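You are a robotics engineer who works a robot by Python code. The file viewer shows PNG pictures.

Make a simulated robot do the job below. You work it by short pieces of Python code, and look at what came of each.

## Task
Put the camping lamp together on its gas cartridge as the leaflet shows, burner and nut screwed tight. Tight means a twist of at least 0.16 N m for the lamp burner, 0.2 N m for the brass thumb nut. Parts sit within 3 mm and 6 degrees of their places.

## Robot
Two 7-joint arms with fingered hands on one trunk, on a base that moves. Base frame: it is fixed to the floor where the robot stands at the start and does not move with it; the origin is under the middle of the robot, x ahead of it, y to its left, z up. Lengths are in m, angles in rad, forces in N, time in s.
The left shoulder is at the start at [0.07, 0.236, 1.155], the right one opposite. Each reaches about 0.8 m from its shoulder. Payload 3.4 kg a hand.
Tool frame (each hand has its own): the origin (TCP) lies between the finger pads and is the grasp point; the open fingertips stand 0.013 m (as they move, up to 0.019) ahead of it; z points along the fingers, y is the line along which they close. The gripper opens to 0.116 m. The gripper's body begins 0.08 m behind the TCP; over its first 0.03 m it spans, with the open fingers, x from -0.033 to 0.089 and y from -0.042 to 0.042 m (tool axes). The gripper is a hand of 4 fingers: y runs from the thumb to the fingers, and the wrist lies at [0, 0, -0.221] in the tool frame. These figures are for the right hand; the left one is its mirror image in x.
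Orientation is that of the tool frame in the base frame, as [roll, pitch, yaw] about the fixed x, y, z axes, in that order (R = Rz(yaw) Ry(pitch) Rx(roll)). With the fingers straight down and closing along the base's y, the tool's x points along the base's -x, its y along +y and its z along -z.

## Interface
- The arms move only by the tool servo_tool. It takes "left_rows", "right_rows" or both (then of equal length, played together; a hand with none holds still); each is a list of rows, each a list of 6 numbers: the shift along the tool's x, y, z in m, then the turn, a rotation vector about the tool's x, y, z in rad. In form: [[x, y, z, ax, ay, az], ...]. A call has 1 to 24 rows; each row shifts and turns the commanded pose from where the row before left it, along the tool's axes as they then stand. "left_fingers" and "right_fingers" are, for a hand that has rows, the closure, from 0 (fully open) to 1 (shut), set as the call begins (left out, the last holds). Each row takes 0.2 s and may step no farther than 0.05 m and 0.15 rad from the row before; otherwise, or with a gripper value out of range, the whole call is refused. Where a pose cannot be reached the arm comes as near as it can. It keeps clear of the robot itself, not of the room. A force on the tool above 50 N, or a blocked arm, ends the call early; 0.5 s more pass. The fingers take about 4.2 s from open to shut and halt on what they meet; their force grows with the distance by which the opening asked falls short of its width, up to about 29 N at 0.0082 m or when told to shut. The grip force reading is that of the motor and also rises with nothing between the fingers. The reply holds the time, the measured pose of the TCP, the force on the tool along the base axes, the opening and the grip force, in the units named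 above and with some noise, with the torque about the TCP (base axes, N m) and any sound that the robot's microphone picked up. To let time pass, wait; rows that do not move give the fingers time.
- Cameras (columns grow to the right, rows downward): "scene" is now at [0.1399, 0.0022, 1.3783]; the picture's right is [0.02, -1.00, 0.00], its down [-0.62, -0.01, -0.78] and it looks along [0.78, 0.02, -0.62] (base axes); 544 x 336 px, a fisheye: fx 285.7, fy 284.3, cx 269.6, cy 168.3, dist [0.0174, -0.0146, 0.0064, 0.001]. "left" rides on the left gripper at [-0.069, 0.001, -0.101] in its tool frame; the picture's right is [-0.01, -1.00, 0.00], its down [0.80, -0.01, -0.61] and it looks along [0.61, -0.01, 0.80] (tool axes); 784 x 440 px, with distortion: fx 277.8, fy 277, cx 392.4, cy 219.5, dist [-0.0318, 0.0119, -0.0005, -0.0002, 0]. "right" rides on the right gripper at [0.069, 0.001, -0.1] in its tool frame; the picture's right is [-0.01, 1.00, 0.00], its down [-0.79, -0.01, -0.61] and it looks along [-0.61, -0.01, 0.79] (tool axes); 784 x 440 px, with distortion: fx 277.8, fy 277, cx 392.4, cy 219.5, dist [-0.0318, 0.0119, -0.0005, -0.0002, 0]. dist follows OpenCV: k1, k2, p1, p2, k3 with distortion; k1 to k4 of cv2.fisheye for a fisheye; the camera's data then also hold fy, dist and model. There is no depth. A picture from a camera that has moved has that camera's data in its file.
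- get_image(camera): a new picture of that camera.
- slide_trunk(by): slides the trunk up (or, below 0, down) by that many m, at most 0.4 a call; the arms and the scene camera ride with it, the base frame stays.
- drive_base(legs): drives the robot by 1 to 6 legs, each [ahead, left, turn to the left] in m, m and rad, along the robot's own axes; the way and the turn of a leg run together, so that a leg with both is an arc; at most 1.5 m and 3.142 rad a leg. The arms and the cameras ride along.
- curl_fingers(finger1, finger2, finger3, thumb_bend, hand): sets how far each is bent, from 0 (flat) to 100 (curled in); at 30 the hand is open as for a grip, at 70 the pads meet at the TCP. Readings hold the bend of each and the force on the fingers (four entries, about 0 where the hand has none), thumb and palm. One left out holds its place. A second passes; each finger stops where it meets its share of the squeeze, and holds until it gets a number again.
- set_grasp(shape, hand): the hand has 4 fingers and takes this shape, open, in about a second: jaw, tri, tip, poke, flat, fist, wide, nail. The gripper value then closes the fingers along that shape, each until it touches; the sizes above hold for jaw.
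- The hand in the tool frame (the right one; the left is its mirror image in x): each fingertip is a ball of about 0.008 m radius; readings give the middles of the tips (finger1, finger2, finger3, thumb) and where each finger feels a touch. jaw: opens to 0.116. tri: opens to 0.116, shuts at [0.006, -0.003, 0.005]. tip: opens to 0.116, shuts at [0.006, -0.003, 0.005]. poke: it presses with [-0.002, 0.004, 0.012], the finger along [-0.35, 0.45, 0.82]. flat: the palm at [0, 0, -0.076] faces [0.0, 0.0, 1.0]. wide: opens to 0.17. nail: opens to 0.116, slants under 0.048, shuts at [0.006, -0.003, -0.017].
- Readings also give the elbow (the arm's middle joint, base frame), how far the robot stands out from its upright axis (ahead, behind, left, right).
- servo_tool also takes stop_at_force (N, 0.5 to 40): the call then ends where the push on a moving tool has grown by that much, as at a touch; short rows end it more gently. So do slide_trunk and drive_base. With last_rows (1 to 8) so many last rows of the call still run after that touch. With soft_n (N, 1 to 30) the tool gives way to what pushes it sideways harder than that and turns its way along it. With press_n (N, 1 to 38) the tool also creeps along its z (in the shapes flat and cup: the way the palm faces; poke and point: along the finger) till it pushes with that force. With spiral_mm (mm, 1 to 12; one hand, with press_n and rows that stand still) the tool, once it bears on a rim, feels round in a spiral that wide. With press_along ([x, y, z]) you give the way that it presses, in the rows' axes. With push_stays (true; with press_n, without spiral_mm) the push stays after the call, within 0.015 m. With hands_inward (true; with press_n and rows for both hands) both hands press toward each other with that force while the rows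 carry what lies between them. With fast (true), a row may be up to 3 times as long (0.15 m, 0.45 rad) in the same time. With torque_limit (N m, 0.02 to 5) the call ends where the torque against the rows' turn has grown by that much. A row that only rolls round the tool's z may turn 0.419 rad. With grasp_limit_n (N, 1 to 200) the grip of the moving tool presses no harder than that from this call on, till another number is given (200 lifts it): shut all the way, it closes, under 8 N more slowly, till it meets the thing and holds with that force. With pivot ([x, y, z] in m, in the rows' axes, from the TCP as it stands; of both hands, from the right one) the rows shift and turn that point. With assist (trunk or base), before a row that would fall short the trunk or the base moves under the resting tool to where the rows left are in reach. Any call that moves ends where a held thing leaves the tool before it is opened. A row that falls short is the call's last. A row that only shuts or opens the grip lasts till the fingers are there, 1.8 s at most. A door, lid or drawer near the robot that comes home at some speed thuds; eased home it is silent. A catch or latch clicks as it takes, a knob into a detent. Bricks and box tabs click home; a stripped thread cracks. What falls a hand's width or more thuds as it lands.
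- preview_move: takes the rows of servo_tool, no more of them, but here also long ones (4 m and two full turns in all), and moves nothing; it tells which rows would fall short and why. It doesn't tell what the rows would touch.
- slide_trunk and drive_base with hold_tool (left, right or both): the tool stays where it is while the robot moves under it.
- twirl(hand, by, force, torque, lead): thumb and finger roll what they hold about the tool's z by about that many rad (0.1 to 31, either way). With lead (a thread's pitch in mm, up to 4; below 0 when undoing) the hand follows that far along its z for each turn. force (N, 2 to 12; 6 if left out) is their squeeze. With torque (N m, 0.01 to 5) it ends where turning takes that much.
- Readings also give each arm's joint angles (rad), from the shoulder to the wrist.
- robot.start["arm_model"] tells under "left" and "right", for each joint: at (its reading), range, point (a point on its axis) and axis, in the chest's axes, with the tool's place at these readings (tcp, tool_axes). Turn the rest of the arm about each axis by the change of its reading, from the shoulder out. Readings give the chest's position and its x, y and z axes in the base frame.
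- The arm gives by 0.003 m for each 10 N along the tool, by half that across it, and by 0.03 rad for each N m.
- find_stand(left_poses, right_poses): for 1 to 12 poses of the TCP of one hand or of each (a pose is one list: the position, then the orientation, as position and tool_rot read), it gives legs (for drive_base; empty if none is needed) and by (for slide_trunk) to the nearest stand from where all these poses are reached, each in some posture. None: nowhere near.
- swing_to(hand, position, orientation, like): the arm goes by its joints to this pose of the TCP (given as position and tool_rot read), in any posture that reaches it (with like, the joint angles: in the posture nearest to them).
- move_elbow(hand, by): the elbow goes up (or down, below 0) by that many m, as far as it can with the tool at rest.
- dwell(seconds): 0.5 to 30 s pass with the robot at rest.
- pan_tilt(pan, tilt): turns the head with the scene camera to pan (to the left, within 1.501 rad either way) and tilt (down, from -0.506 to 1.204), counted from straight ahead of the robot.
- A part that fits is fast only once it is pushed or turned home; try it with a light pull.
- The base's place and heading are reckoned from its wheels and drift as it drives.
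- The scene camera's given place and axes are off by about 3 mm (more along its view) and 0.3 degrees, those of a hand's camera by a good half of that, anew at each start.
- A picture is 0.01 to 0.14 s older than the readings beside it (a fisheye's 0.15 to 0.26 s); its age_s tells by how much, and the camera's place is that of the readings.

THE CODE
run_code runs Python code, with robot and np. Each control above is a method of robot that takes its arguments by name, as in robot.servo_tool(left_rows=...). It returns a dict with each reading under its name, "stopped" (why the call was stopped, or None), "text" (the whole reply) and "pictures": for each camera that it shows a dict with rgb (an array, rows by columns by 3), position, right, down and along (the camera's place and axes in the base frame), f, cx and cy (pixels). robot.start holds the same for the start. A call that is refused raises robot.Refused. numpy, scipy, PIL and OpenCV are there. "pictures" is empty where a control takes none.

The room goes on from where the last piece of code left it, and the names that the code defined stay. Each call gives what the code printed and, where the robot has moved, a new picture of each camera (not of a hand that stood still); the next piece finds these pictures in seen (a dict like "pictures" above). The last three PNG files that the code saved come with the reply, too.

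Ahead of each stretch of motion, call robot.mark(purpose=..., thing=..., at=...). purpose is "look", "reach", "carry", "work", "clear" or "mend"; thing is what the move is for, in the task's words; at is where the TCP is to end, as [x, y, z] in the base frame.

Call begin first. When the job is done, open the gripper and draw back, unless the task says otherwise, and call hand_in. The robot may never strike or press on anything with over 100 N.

Request:
begin()

```text
The code runs in /workdir/runs/start0.
time_s: 0.0
left_position: [0.443, 0.2328, 1.0925]
left_tool_rot: [-3.14, -0.001, -3.14]
left_contact_force: [0.3, 0.6, 0.4]
left_wrist_torque: [-0.01, 0.06, 0.01]
left_finger_gap: 0.116
left_grip_force: 0.1
left_shape: jaw
left_bend: [30.0, 30.0, 30.0, 30.0]
left_finger forces: [0.0, 0.0, 0.0, 0.0, 0.0, 0.0]
left_fingertips: [[-0.0197, 0.0654, 0.0048], [0.0182, 0.0658, 0.0045], [0.0188, -0.066, 0.005], [-0.0187, -0.0657, 0.0043]]
left_joint angles: [1.649, 0.911, -1.166, 1.805, -1.405, 2.011, -0.63]
left_elbow: [0.2567, 0.4351, 1.182]
right_position: [0.4413, -0.1772, 1.0466]
right_tool_rot: [3.141, -0.002, 3.14]
right_contact_force: [0.6, -0.5, -0.3]
right_wrist_torque: [-0.05, 0.0, -0.03]
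right_finger_gap: 0.1158
right_grip_force: 0.0
right_shape: jaw
right_bend: [30.0, 30.0, 30.0, 30.0]
right_finger forces: [0.1, 0.0, 0.0, 0.0, 0.1, 0.0]
right_fingertips: [[0.0192, 0.0657, 0.0056], [-0.0186, 0.0663, 0.0044], [-0.0189, -0.0658, 0.0049], [0.0187, -0.0657, 0.0049]]
right_joint angles: [1.428, 0.759, -1.042, 1.873, -1.545, 2.011, 2.662]
right_elbow: [0.2822, -0.4088, 1.1368]
trunk travel left (down, up): [-0.661, 0.279]
robot x, y, heading: [0.0004, 0.0011, -0.005]
stands out: [0.539, 0.263, 0.51, 0.48]
chest position: [0.0028, 0.0001, 1.1544]
chest axes: [[1.0, 0.0, -0.0028], [0.0, 1.0, -0.0002], [0.0028, 0.0002, 1.0]]
head pan, tilt: [0.023, 0.672]
at 0 s; pictures: scene, right, left
```

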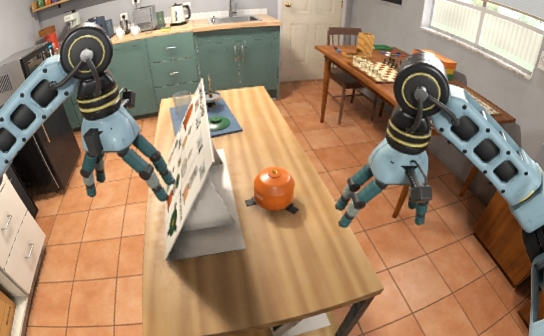

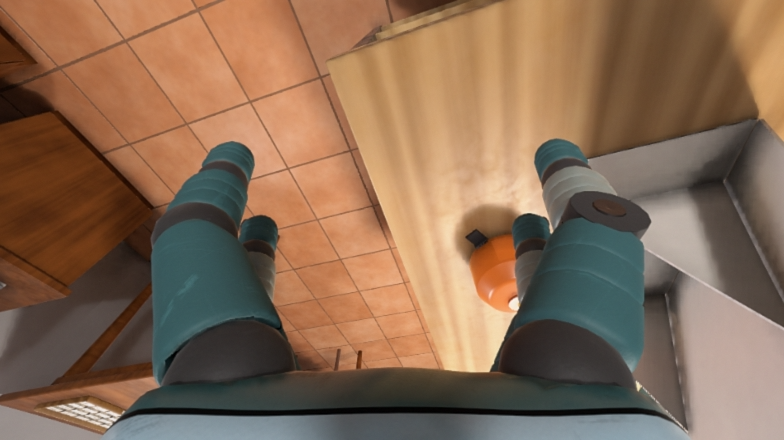

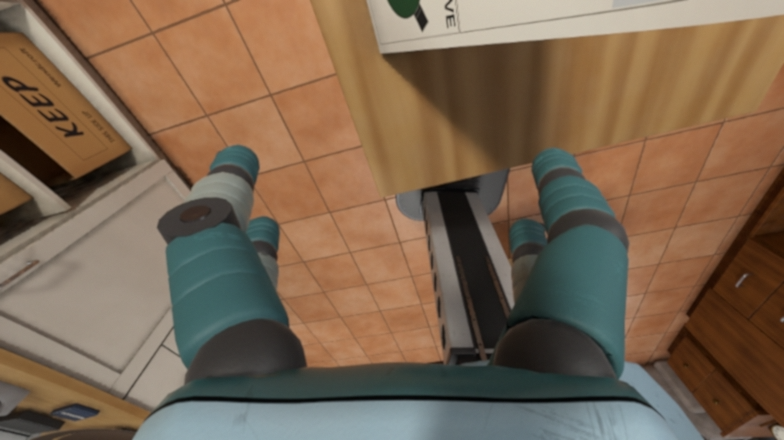

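```python
from PIL import Image
import cv2, os
print(robot.start.keys())
print(robot.start.get("arm_model"))
p=robot.get_image(camera="scene")
print(p.keys())
s=p["pictures"]["scene"]
print({k:v for k,v in s.items() if k!='rgb'})
Image.fromarray(s['rgb']).resize((1632,1008),Image.LANCZOS).save('a.png')
```

```text
dict_keys(['stopped', 'text', 'time_s', 'left_position', 'left_tool_rot', 'left_contact_force', 'left_wrist_torque', 'left_finger_gap', 'left_grip_force', 'left_shape', 'left_bend', 'left_finger forces', 'left_fingertips', 'left_joint angles', 'left_elbow', 'right_position', 'right_tool_rot', 'right_contact_force', 'right_wrist_torque', 'right_finger_gap', 'right_grip_force', 'right_shape', 'right_bend', 'right_finger forces', 'right_fingertips', 'right_joint angles', 'right_elbow', 'trunk travel left (down, up)', 'robot x, y, heading', 'stands out', 'chest position', 'chest axes', 'head pan, tilt', 'pictures', 'arm_model'])
{'left': {'at': [1.64899, 0.91124, -1.16536, 1.80554, -1.40482, 2.01079, -0.62971], 'range': [[-1.15192, 2.96706], [-0.40143, 2.56563], [-2.56563, 2.56563], [0.03491, 2.51327], [-2.86234, 2.86234], [-2.00713, 2.00713], [-3.00197, 3.00197]], 'point': [[0.0667, 0.169, 0.0003], [0.0667, 0.2359, 0.0003], [0.1168, 0.3007, 0.0044], [0.2536, 0.4359, 0.0269], [0.3268, 0.3831, 0.0728], [0.4364, 0.2322, 0.1612], [0.4366, 0.2322, 0.1062]], 'axis': [[0.0, -1.0, -0.0002], [-0.081, -0.0002, 0.9967], [-0.6107, -0.7903, -0.0498], [0.3851, -0.2415, -0.8907], [-0.5309, 0.7315, -0.4279], [0.8081, 0.589, 0.0042], [-0.0047, -0.0007, 1.0]], 'slides': [False, False, False, False, False, False, False], 'tcp': [0.4374, 0.2323, -0.0603], 'tool_axes': [[-1.0, -0.0001, -0.0047], [-0.0001, 1.0, 0.0007], [0.0047, 0.0007, -1.0]]}, 'right': {'at': [1.42855, 0.75992, -1.04196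, 1.87274, -1.54479, 2.01097, 2.66145], 'range': [[-1.15192, 2.96706], [-0.40143, 2.56563], [-2.56563, 2.56563], [0.03491, 2.51327], [-2.86234, 2.86234], [-2.00713, 2.00713], [-3.00197, 3.00197]], 'point': [[0.0667, -0.1694, 0.0002], [0.0667, -0.2363, 0.0002], [0.1256, -0.2928, -0.008], [0.282, -0.4068, -0.0154], [0.3476, -0.3424, 0.027], [0.4334, -0.1768, 0.1153], [0.4337, -0.1768, 0.0603]], 'axis': [[0.0, -1.0, -0.0002], [-0.139, 0.0002, -0.9903], [0.7179, -0.6888, -0.1009], [-0.2241, -0.3659, 0.9033], [0.4158, 0.8024, 0.4282], [-0.887, 0.4618, -0.0041], [0.0047, 0.0002, -1.0]], 'slides': [False, False, False, False, False, False, False], 'tcp': [0.4345, -0.1767, -0.1061], 'tool_axes': [[-1.0, -0.0001, -0.0047], [-0.0001, 1.0, 0.0002], [0.0047, 0.0002, -1.0]]}}
dict_keys(['stopped', 'text', 'taken', 'pictures'])
{'position': array([0.1399, 0.0022, 1.3783]), 'right': array([ 2.230e-02, -9.998e-01,  1.000e-04]), 'down': array([-0.6239, -0.014 , -0.7814]), 'along': array([ 0.7812,  0.0173, -0.6241]), 'f': 285.7, 'cx': 269.6, 'cy': 168.3, 'fy': 284.3, 'dist': array([ 0.0174, -0.0146,  0.0064,  0.001 ]), 'model': 'fisheye', 'age_s': 0.199}
at 0 s; pictures: a.png
```

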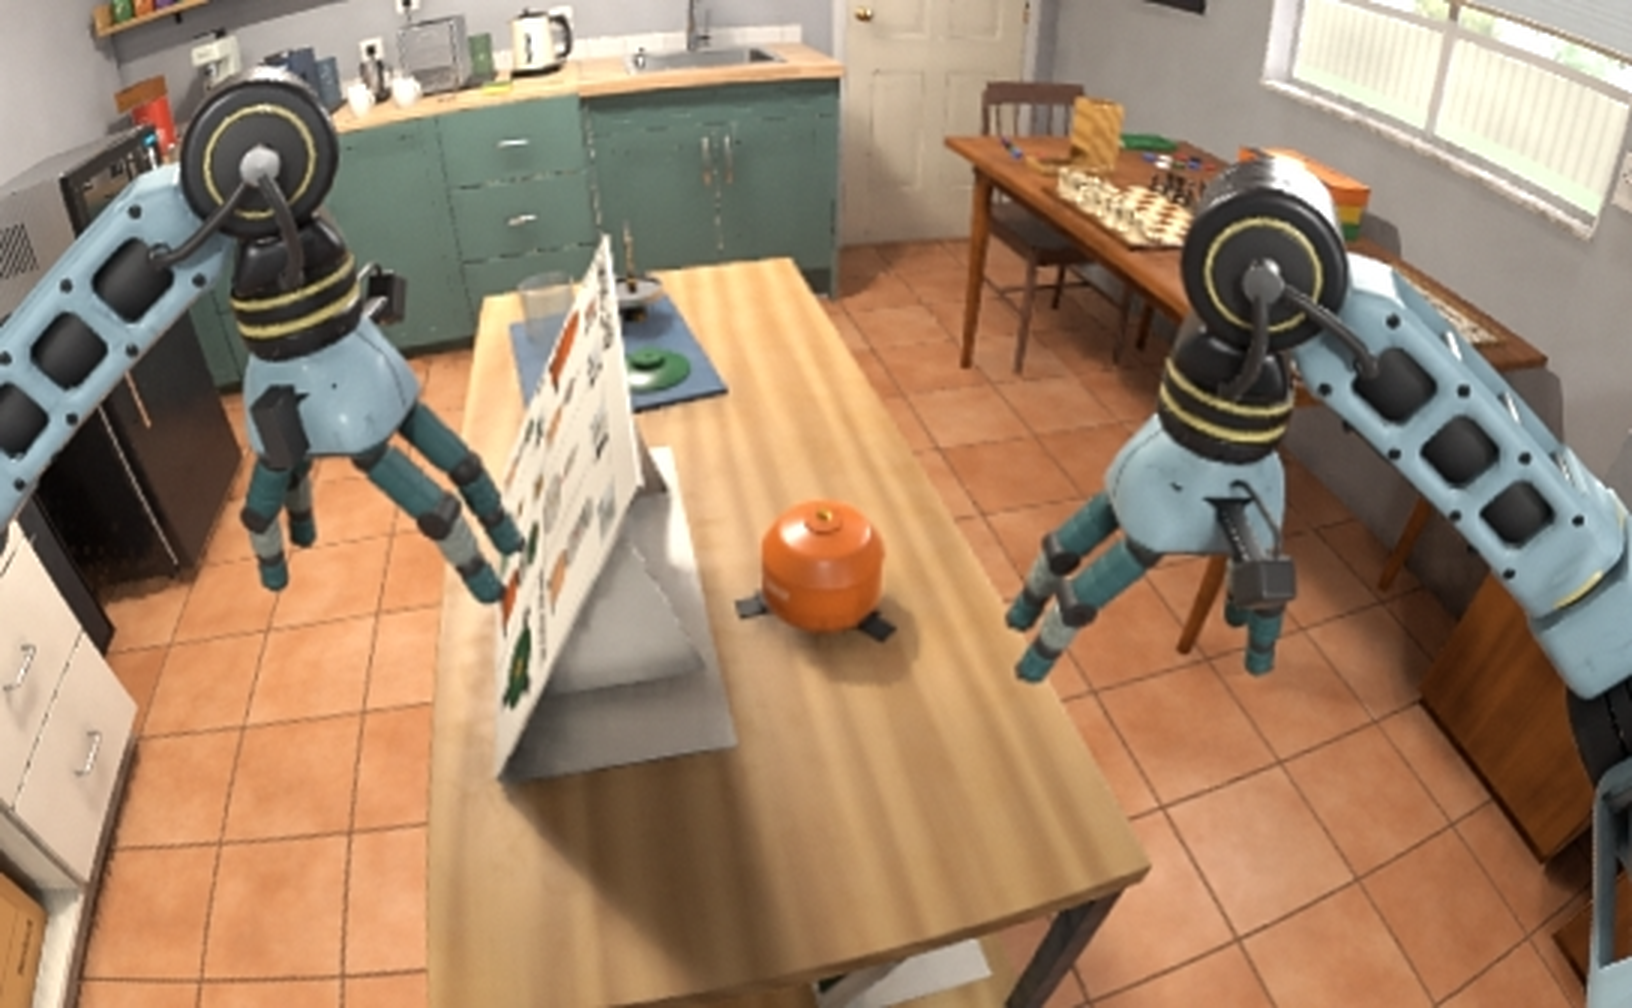

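```python
from scipy.spatial.transform import Rotation as Rot
np.set_printoptions(precision=4,suppress=True,linewidth=160)
def Kof(c): return np.array([[c['f'],0,c['cx']],[0,c.get('fy',c['f']),c['cy']],[0,0,1.]])
def Rc(c):
    M=np.array([c['right'],c['down'],c['along']],float).T
    U,_,V=np.linalg.svd(M); return U@V
def ray(c,uv):
    uv=np.array(uv,float).reshape(-1,1,2)
    if c.get('model')=='fisheye':
        x=(uv[:,0,0]-c['cx'])/c['f']; y=(uv[:,0,1]-c['cy'])/c['fy']
        td=np.hypot(x,y); k=c['dist']; t=td.copy()
        for _ in range(20):
            t=t-(t*(1+k[0]*t**2+k[1]*t**4+k[2]*t**6+k[3]*t**8)-td)/(1+3*k[0]*t**2+5*k[1]*t**4+7*k[2]*t**6+9*k[3]*t**8)
        d=np.stack([np.sin(t)*x/np.maximum(td,1e-9),np.sin(t)*y/np.maximum(td,1e-9),np.cos(t)],1)
    else:
        n=cv2.undistortPointsIter(uv,Kof(c),np.array(c['dist'],float),None,None,(cv2.TERM_CRITERIA_COUNT,50,1e-9)).reshape(-1,2) if hasattr(cv2,'undistortPointsIter') else cv2.undistortPoints(uv,Kof(c),np.array(c['dist'],float)).reshape(-1,2)
        d=np.c_[n,np.ones(len(n))]
    d=d@Rc(c).T; d/=np.linalg.norm(d,axis=1)[:,None]
    return d[0] if len(d)==1 else d
def proj(c,P):
    P=np.array(P,float); one=P.ndim==1
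    Q=(P.reshape(-1,3)-c['position'])@Rc(c); k=c['dist']
    if c.get('model')=='fisheye':
        r=np.hypot(Q[:,0],Q[:,1]); t=np.arctan2(r,Q[:,2]); td=t*(1+k[0]*t**2+k[1]*t**4+k[2]*t**6+k[3]*t**8)
        x=td*Q[:,0]/np.maximum(r,1e-9); y=td*Q[:,1]/np.maximum(r,1e-9)
    else:
        a=Q[:,0]/Q[:,2]; b=Q[:,1]/Q[:,2]; r2=a*a+b*b; g=1+k[0]*r2+k[1]*r2**2+k[4]*r2**3
        x=a*g+2*k[2]*a*b+k[3]*(r2+2*a*a); y=b*g+k[2]*(r2+2*b*b)+2*k[3]*a*b
    o=np.c_[x*c['f']+c['cx'],y*c['fy']+c['cy']]
    return o[0] if one else o
def onz(c,uv,z):
    d=np.atleast_2d(ray(c,uv)); o=np.array(c['position']); P=o+d*((z-o[2])/d[:,2])[:,None]
    return P[0] if len(P)==1 else P
def tri(*obs):
    A=np.zeros((3,3));b=np.zeros(3);L=[]
    for c,uv in obs:
        d=ray(c,uv);M=np.eye(3)-np.outer(d,d);A+=M;b+=M@c['position'];L.append((M,c['position']))
    P=np.linalg.solve(A,b); return P,[round(float(np.linalg.norm(M@(P-o))),4) for M,o in L]
def grab(cam,n=6):
    ims=[];c=None;cs=[]
    for i in range(n):
        c=robot.get_image(camera=cam)['pictures'][cam]; ims.append(c['rgb'].astype(float)); cs.append(c)
    c=dict(c); c['rgb']=np.clip(np.mean(ims,0)+.5,0,255).astype(np.uint8)
    for k in ('position','right','down','along'): c[k]=np.mean([x[k] for x in cs],0)
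    return c
from PIL import ImageDraw
def crop(c,box,sc,name,pts=None,grid=True,gain=1.0,lines=None):
    x0,y0,x1,y1=box
    a=c['rgb'][y0:y1,x0:x1]
    if gain!=1: a=(255*(a/255.)**(1/gain)).astype(np.uint8)
    im=Image.fromarray(a).resize(((x1-x0)*sc,(y1-y0)*sc),Image.BICUBIC); d=ImageDraw.Draw(im)
    T=lambda u,v:((u-x0+.5)*sc,(v-y0+.5)*sc)
    if grid:
        st=10 if sc>=6 else (20 if sc>=3 else 50)
        for u in range((x0//st+1)*st,x1,st): X,_=T(u,0); d.line([X,0,X,8],fill=(255,255,0)); d.text((X+2,8),str(u),fill=(255,255,0))
        for v in range((y0//st+1)*st,y1,st): _,Y=T(0,v); d.line([0,Y,8,Y],fill=(255,255,0)); d.text((10,Y-5),str(v),fill=(255,255,0))
    if pts is not None:
        for u,v in np.atleast_2d(pts): X,Y=T(u,v); d.ellipse([X-1.5,Y-1.5,X+1.5,Y+1.5],fill=(255,0,255))
    im.save(name); return im
S0=grab('scene');R0=grab('right');L0=grab('left')
print(tri((S0,(382.3,289.5)),(R0,(327,61))))
print('stand corner',tri((S0,(245,248)),(R0,(588,158))))
print('leaflet corner',tri((S0,(166,259)),(L0,(381,53)),(R0,(761,118))))
print('valve',tri((S0,(274.5,171.5)),(R0,(513,303))))
crop(S0,(150,60,310,270),6,'a.png')
```

```text
(array([ 0.4146, -0.2432,  0.8182]), [0.003, 0.003])
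stand corner (array([0.523 , 0.0667, 0.8295]), [0.0035, 0.0035])
leaflet corner (array([0.4746, 0.2448, 0.8319]), [0.0061, 0.0018, 0.005])
valve (array([0.7308, 0.0026, 0.8922]), [0.0026, 0.0026])
at 0 s; pictures: a.png
```

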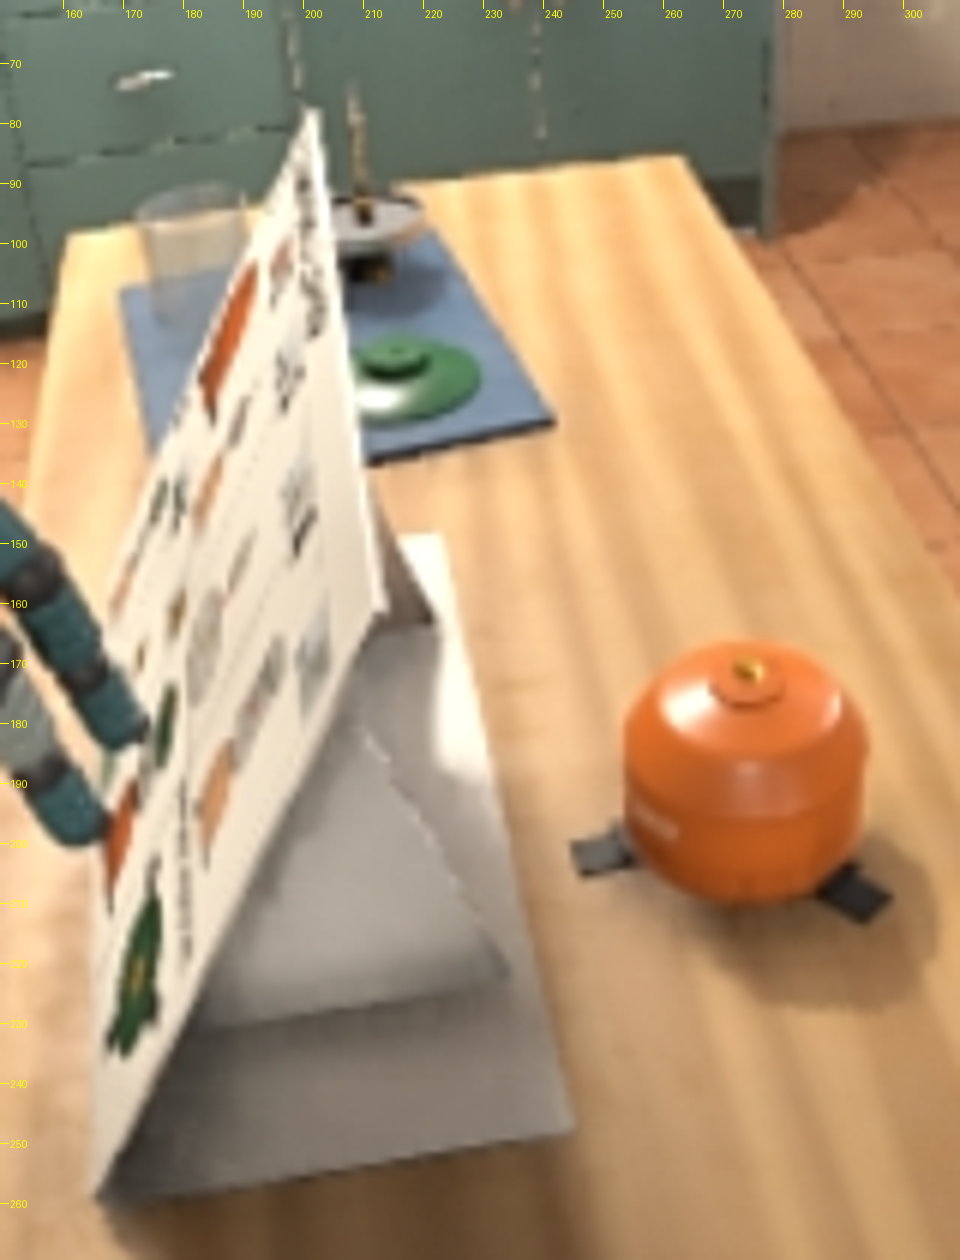

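```python
for z in (0.80,0.82):
  print('z',z)
  for n,uv in dict(nearR=(382.3,289.5),farR=(263,85),farL=(160.5,98),matNR=(242,129.5),matFL=(169,107.5),hood=(215,122),burner=(210,106),glass=(183,112),standNR=(245,247.5),standFR=(222.5,148),leafNL=(165.5,259),footL=(245,203),footR=(296,211)).items():
    print(n,onz(S0,uv,z))
  print('nearL',onz(L0,(385,197),z),'nearR',onz(R0,(327,61),z),'leaf',onz(L0,(381,53),z),onz(R0,(761,118),z))
# floor map
xs=np.arange(3.2,-0.8,-0.004); ys=np.arange(2,-2,-0.004)
X,Y=np.meshgrid(xs,ys,indexing='ij')
def ortho(c,X,Y,z):
    P=np.c_[X.ravel(),Y.ravel(),np.full(X.size,z) if np.isscalar(z) else z.ravel()]
    uv=proj(c,P).astype(np.float32)
    Q=(P-c['position'])@Rc(c); uv[Q[:,2]<0.35*np.linalg.norm(Q,axis=1)]=-100
    return cv2.remap(c['rgb'],uv[:,0].reshape(X.shape),uv[:,1].reshape(X.shape),cv2.INTER_CUBIC)
im=Image.fromarray(ortho(S0,X,Y,0.0)); d=ImageDraw.Draw(im)
for x in np.arange(-0.5,3.2,0.5): d.line([0,(3.2-x)/.004,1000,(3.2-x)/.004],fill=(255,255,0)); d.text((2,(3.2-x)/.004),'x%.1f'%x)
for y in np.arange(-1.5,2,0.5): d.line([(2-y)/.004,0,(2-y)/.004,1000],fill=(255,255,0)); d.text(((2-y)/.004,985),'y%.1f'%y)
im.save('a.png')
o=np.maximum(ortho(L0,X,Y,0.0)*(Y>0)[...,None],ortho(R0,X,Y,0.0)*(Y<=0)[...,None]).astype(np.uint8)
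im=Image.fromarray(o); d=ImageDraw.Draw(im)
for x in np.arange(-0.5,3.2,0.5): d.line([0,(3.2-x)/.004,1000,(3.2-x)/.004],fill=(255,255,0)); d.text((2,(3.2-x)/.004),'x%.1f'%x)
for y in np.arange(-1.5,2,0.5): d.line([(2-y)/.004,0,(2-y)/.004,1000],fill=(255,255,0)); d.text(((2-y)/.004,985),'y%.1f'%y)
im.save('b.png')
```

```text
z 0.8
nearR [ 0.425  -0.2484  0.8   ]
farR [1.5812 0.0696 0.8   ]
farL [1.4396 0.5986 0.8   ]
matNR [1.1083 0.1329 0.8   ]
matFL [1.3214 0.51   0.8   ]
hood [1.1702 0.2533 0.8   ]
burner [1.3247 0.3062 0.8   ]
glass [1.2689 0.4229 0.8   ]
standNR [0.5496 0.0716 0.8   ]
standFR [0.9777 0.1905 0.8   ]
leafNL [0.5003 0.2653 0.8   ]
footL [0.7041 0.0844 0.8   ]
footR [ 0.6762 -0.0586  0.8   ]
nearL [0.2603 0.2419 0.8   ] nearR [ 0.4154 -0.2496  0.8   ] leaf [0.4694 0.2452 0.8   ] [0.4815 0.2793 0.8   ]
z 0.82
nearR [ 0.4151 -0.2397  0.82  ]
farR [1.5314 0.0673 0.82  ]
farL [1.3946 0.5779 0.82  ]
matNR [1.0748 0.1284 0.82  ]
matFL [1.2806 0.4924 0.82  ]
hood [1.1346 0.2446 0.82  ]
burner [1.2837 0.2956 0.82  ]
glass [1.2299 0.4084 0.82  ]
standNR [0.5354 0.0692 0.82  ]
standFR [0.9487 0.184  0.82  ]
leafNL [0.4878 0.2562 0.82  ]
footL [0.6846 0.0815 0.82  ]
footR [ 0.6576 -0.0565  0.82  ]
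nearL [0.2732 0.2414 0.82  ] nearR [ 0.4129 -0.2454  0.82  ] leaf [0.4715 0.2446 0.82  ] [0.4751 0.2529 0.82  ]
at 0 s; pictures: a.png, b.png
```

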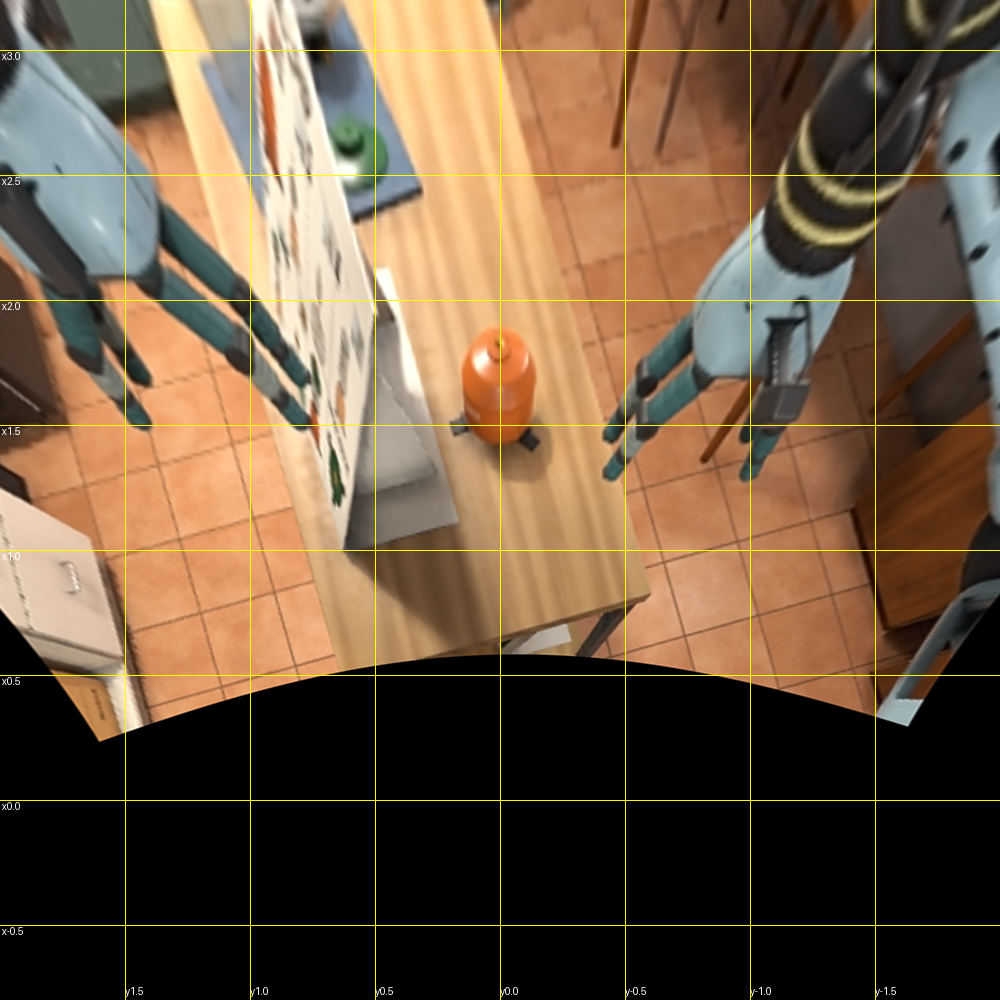

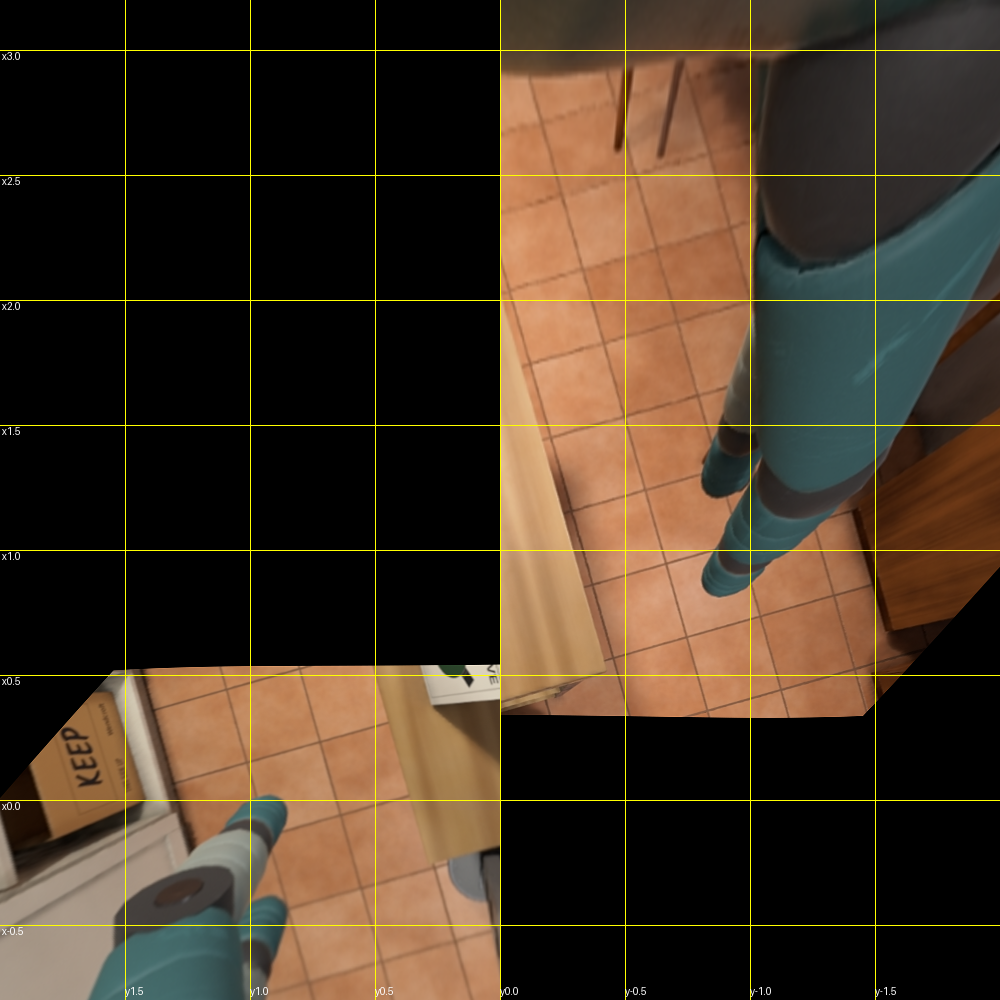

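```python
from scipy.spatial.transform import Slerp
from scipy.interpolate import CubicSpline, PchipInterpolator
ST=dict(robot.start)
def upd(r):
    for k,v in r.items():
        if k not in('pictures',): ST[k]=v
    return r
def pose(h): return np.array(ST[h+'_position'],float),Rot.from_euler('xyz',ST[h+'_tool_rot'])
def show(r,h=None,full=False):
    if full: print(r['text']); return
    print('t',r.get('time_s'),'stopped',r.get('stopped'))
    for hh in ([h] if h else ['left','right']):
        print(' ',hh,{k[len(hh)+1:]:r[k] for k in r if k.startswith(hh+'_') and k[len(hh)+1:] in('position','tool_rot','contact_force','wrist_torque','finger_gap','grip_force','finger forces','joint angles')})
def path(p0,R0,wps,n=None,vmax=0.04,wmax=0.12,ease=True):
    """wps: list of (pos,Rot). smooth path through them; returns list of poses"""
    Ps=[np.array(p0,float)]+[np.array(w[0],float) for w in wps]; Rs=[R0]+[w[1] for w in wps]
    seg=[max(np.linalg.norm(Ps[i+1]-Ps[i])/vmax,(Rs[i].inv()*Rs[i+1]).magnitude()/wmax,1e-3) for i in range(len(wps))]
    s=np.r_[0,np.cumsum(seg)]
    if n is None: n=int(np.ceil(s[-1]))+(2 if ease else 0)
    w=np.ones(n)
    if ease and n>=5: w[0]=w[-1]=0.35; w[1]=w[-2]=0.7
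    t=np.clip(np.cumsum(w)/w.sum()*s[-1],0,s[-1])
    f=PchipInterpolator(s,np.array(Ps)); sl=Slerp(s,Rot.concatenate(Rs))
    return [(f(x),sl(x)) for x in t]
def torows(p0,R0,poses):
    rows=[];p,R=p0,R0
    for q,Q in poses:
        rows.append([float(x) for x in np.r_[R.inv().apply(q-p),(R.inv()*Q).as_rotvec()]]); p,R=q,Q
    return rows
def plan(h,wps,**k):
    p,R=pose(h); return torows(p,R,path(p,R,wps,**k))
def RZX(z,x):
    z=np.array(z,float);z/=np.linalg.norm(z);x=np.array(x,float);x=x-z*(x@z);x/=np.linalg.norm(x)
    return Rot.from_matrix(np.c_[x,np.cross(z,x),z])
th=0.269; U=np.array([np.cos(th),np.sin(th),0]); V=np.array([-np.sin(th),np.cos(th),0]); Z=np.array([0,0,1.]); O=np.array([0.414,-0.243,0])
def uv(P): P=np.array(P)-O; return np.array([P@U,P@V,P[2]])
def W(u,v,z): return O+u*U+v*V+z*Z
B=np.array([0.48,0.252,0.82])
d=ray(S0,(213,161)); t=((B-S0['position'])@U)/(d@U); Tn=S0['position']+t*d
print('bottom near',uv(B),'top near',uv(Tn),Tn); Tf=onz(S0,(201.5,78),Tn[2]); print('top far',uv(Tf))
up=(Tn-B); H=np.linalg.norm(up); up/=H; nrm=np.cross(up,U); print(H,up,nrm)
C=(B+Tf)/2; print(C)
a=np.radians(32)
zt=-nrm*np.cos(a)+U*np.sin(a); xt=-nrm*np.sin(a)-U*np.cos(a)
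Rl=RZX(zt,xt); cam=C+0.34*nrm-0.02*U; pl=cam-Rl.apply([-0.069,0.001,-0.101]); print(pl,Rl.as_euler('xyz'),(pose('left')[1].inv()*Rl).magnitude())
p,R=pose('left'); mid=Slerp([0,1],Rot.concatenate([R,Rl]))(0.45)
rows=plan('left',[([0.46,0.40,1.08],mid),(pl,Rl)]); print(len(rows))
print(robot.preview_move(left_rows=rows)['text'])
```

```text
bottom near [0.1952 0.4597 0.82  ] top near [0.1952 0.3091 1.0889] [0.52   0.1068 1.0889]
top far [0.6161 0.3105 1.0889]
0.3081582343018601 [ 0.1299 -0.471   0.8725] [-0.2319  0.8411  0.4886]
[0.7027 0.236  0.9544]
[0.6282 0.4121 1.0617] [-2.0142  0.2619 -2.3734] 1.2751658756601905
13
every row is in reach
left fingertips at the last pose, as now bent (base frame): [[0.636, 0.453, 1.007], [0.61, 0.427, 0.997], [0.627, 0.365, 1.112], [0.653, 0.39, 1.122]]
at 0 s; pictures: scene
```

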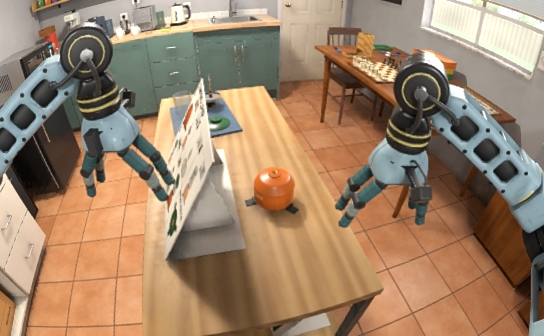

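```python
L_home=pose('left'); R_home=pose('right')
robot.mark(purpose="look",thing="leaflet",at=[float(x) for x in pl])
r=upd(robot.servo_tool(left_rows=rows)); show(r,'left')
L1=grab('left',8)
def plane_img(c,origin,ex,ey,w,h,res):
    a,b=np.meshgrid(np.arange(0,w,res),np.arange(0,h,res))
    P=origin+a.reshape(-1,1)*ex+b.reshape(-1,1)*ey
    q=proj(c,P).astype(np.float32)
    return cv2.remap(c['rgb'],q[:,0].reshape(a.shape),q[:,1].reshape(a.shape),cv2.INTER_LANCZOS4)
Image.fromarray(plane_img(L1,Tf+0.02*U+0.02*up,-U,-up,0.47,0.35,0.0003)).save('a.png')
```

```text
t 4.0 stopped None
  left {'position': [0.6284, 0.4106, 1.0631], 'tool_rot': [-2.017, 0.269, -2.376], 'contact_force': [-0.1, -0.1, -0.2], 'wrist_torque': [0.01, 0.0, 0.01], 'finger_gap': 0.116, 'grip_force': 0.1, 'finger forces': [0.0, 0.0, 0.0, 0.0, 0.0, 0.1], 'joint angles': [1.34, 1.307, -1.267, 1.272, -0.726, 0.855, -1.368]}
at 4 s; pictures: scene, left, a.png
```

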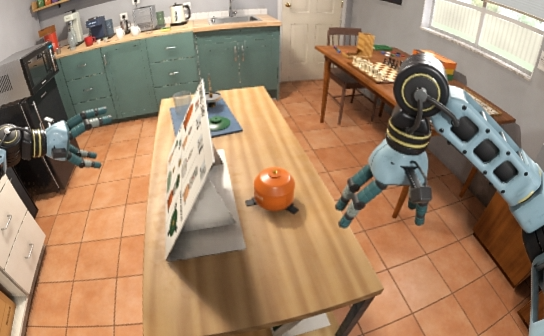

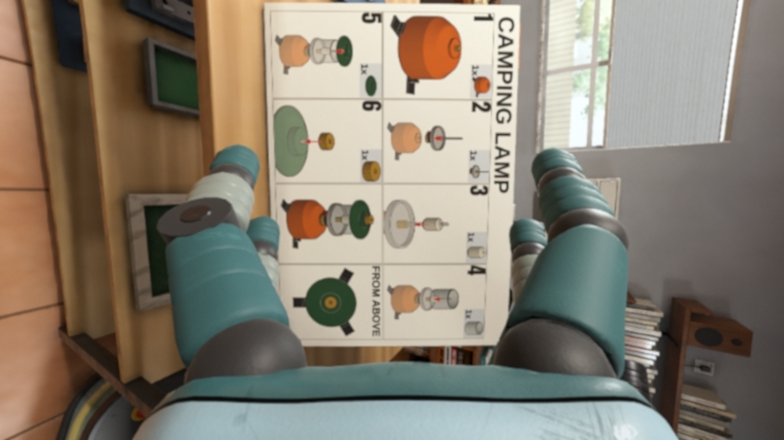

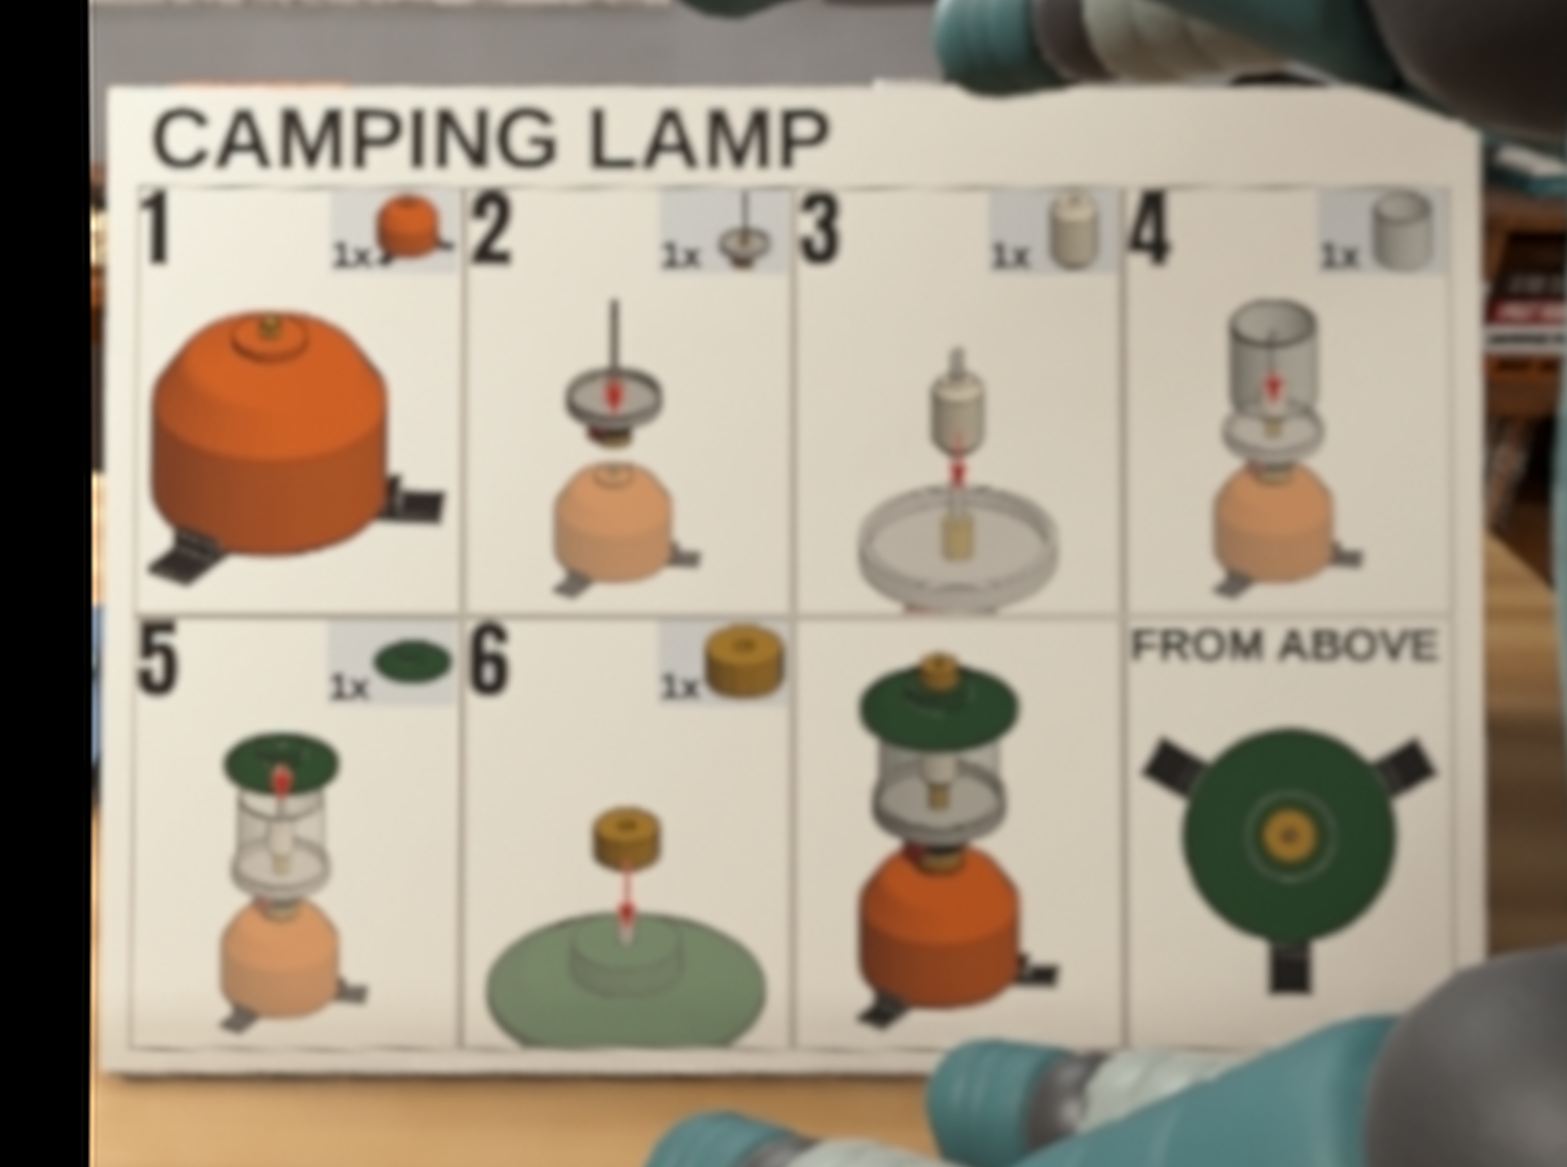

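```python
L1=grab('left',20)
def sharpen(c,sig=1.0,it=12):
    a=c['rgb'].astype(np.float32)+1; e=a.copy()
    for i in range(it):
        e*=cv2.GaussianBlur(a/cv2.GaussianBlur(e,(0,0),sig),(0,0),sig)
    c=dict(c); c['rgb']=np.clip(e-1,0,255).astype(np.uint8); return c
Ls=sharpen(L1,1.0,15)
Image.fromarray(plane_img(Ls,Tf-0.11*U-0.03*up,-U,-up,0.31,0.14,0.0002)).save('a.png')
Image.fromarray(plane_img(Ls,Tf-0.02*U-0.16*up,-U,-up,0.31,0.14,0.0002)).save('b.png')
```

```text
at 4 s; pictures: a.png, b.png
```

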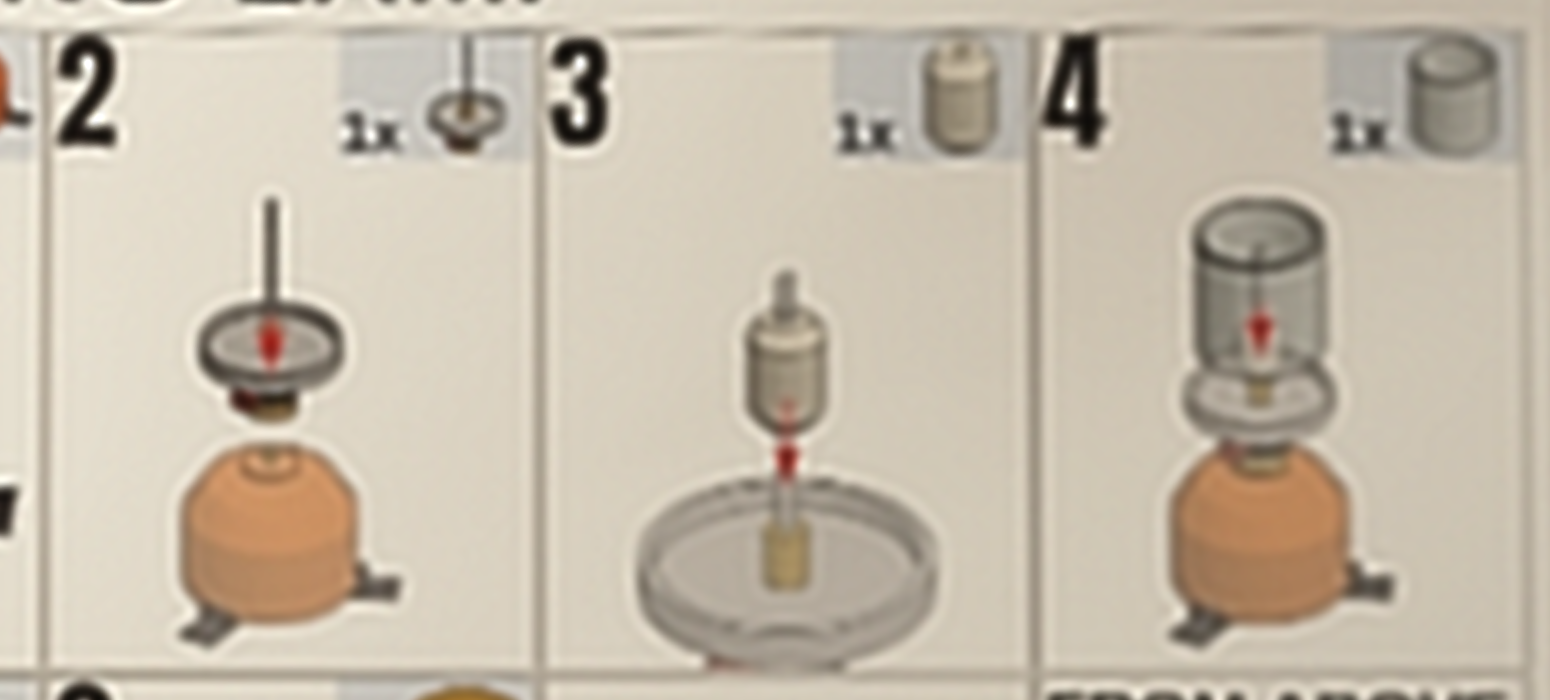

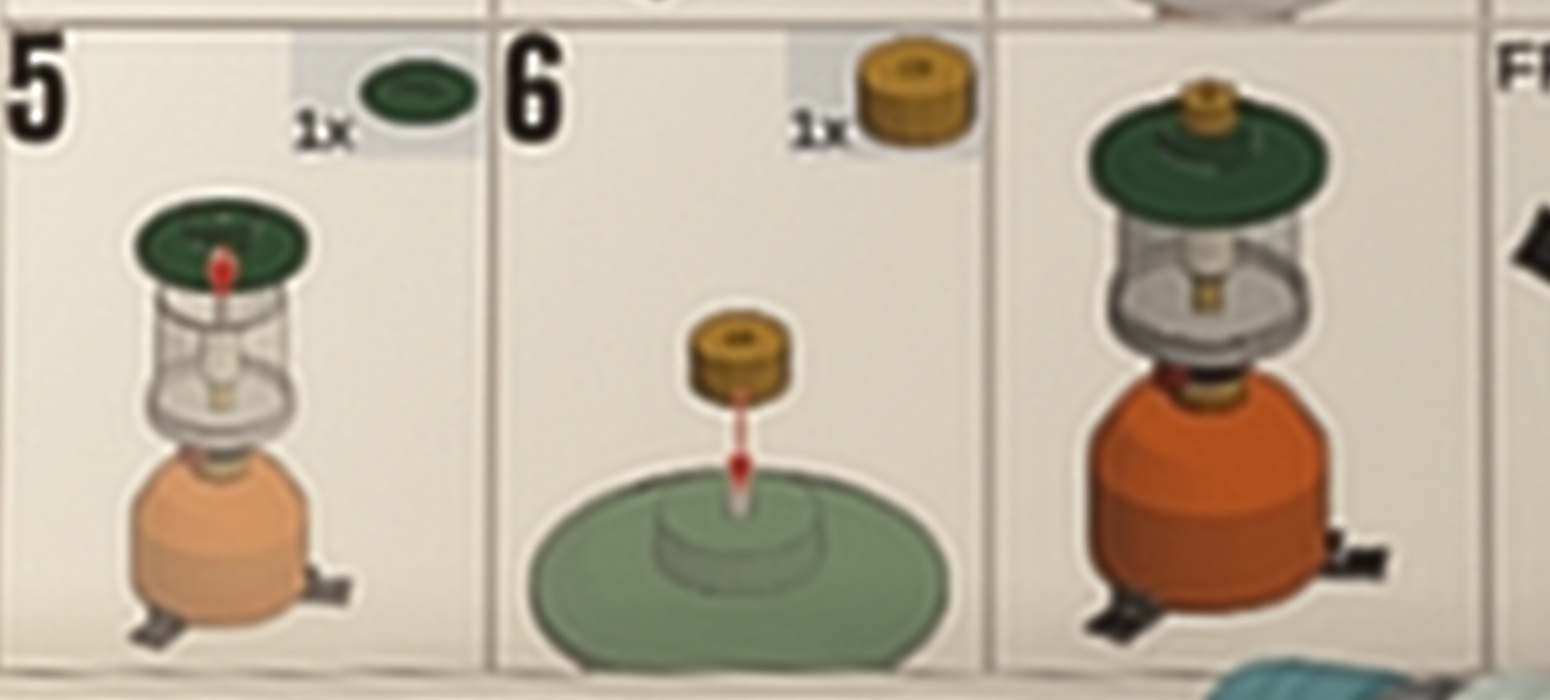

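```python
from scipy.optimize import least_squares
AM=robot.start['arm_model']
def fk(h,q,allp=False):
    m=AM[h]; Rm=np.eye(3); t=np.zeros(3); pts=[]
    for i in range(7):
        p=np.array(m['point'][i]); a=np.array(m['axis'][i]); pts.append(Rm@p+t)
        Ri=cv2.Rodrigues(a/np.linalg.norm(a)*(q[i]-m['at'][i]))[0]
        t=Rm@(p-Ri@p)+t; Rm=Rm@Ri
    P=Rm@np.array(m['tcp'])+t; Q=Rm@np.array(m['tool_axes']).T
    return (P,Q,pts) if allp else (P,Q)
def ik(h,P,R,q0=None):
    m=AM[h]; rg=np.array(m['range']); q0=np.clip(np.array(m['at'] if q0 is None else q0),rg[:,0]+.011,rg[:,1]-.011); Rm=R.as_matrix()
    def f(q):
        p,Q=fk(h,q); return np.r_[(p-P),0.2*cv2.Rodrigues(Q@Rm.T)[0].ravel(),0.0005*(q-q0)]
    s=least_squares(f,q0,bounds=(rg[:,0]+.01,rg[:,1]-.01),max_nfev=60)
    return s.x,float(np.linalg.norm(s.fun[:6]))
def side(az,tilt,h):
    z=[np.cos(az)*np.cos(tilt),np.sin(az)*np.cos(tilt),-np.sin(tilt)]
    upv=np.array([np.cos(az)*np.sin(tilt),np.sin(az)*np.sin(tilt),np.cos(tilt)])
    return RZX(z,-upv if h=='left' else upv)
Rn=side(np.radians(-45),np.radians(10),'left'); pn=np.array([0.37,0.18,1.0])
rows=plan('left',[(pn,Rn)]); print(len(rows)); print(robot.preview_move(left_rows=rows)['text'])
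print(ik('left',pn-np.array(ST['chest position']),Rn,ST['left_joint angles']))
for z in (0.15,0.25,0.35): print(z,onz(L0,[(397,200),(402,214),(415,220),(507,172),(503,198),(492,210)],z)[:,:2].round(3).tolist())
crop(L0,(370,140,550,300),6,'a.png',gain=1.4)
```

```text
14
left hand would fall short: row 12, 13, 14 (row 12: joint 4 at its end (1 is at the shoulder); short by 0.011 m and 0.035 rad; the last pose is in reach with the trunk moved by 0.05 m; with assist the robot looks for a place from which the rows are in reach)
left fingertips at the last pose, as now bent (base frame): [[0.422, 0.221, 1.018], [0.417, 0.226, 0.98], [0.324, 0.133, 0.981], [0.329, 0.128, 1.019]]
(array([ 2.076 ,  2.1939, -2.5556,  2.5033, -0.8068,  0.3671, -2.9835]), 0.01837872240860433)
0.15 [[-0.174, 0.204], [-0.252, 0.18], [-0.287, 0.117], [-0.03, -0.254], [-0.16, -0.27], [-0.226, -0.235]]
0.25 [[-0.108, 0.207], [-0.179, 0.185], [-0.21, 0.128], [0.022, -0.208], [-0.095, -0.222], [-0.155, -0.19]]
0.35 [[-0.042, 0.21], [-0.105, 0.19], [-0.133, 0.139], [0.074, -0.161], [-0.03, -0.173], [-0.084, -0.145]]
at 4 s; pictures: scene, a.png
```

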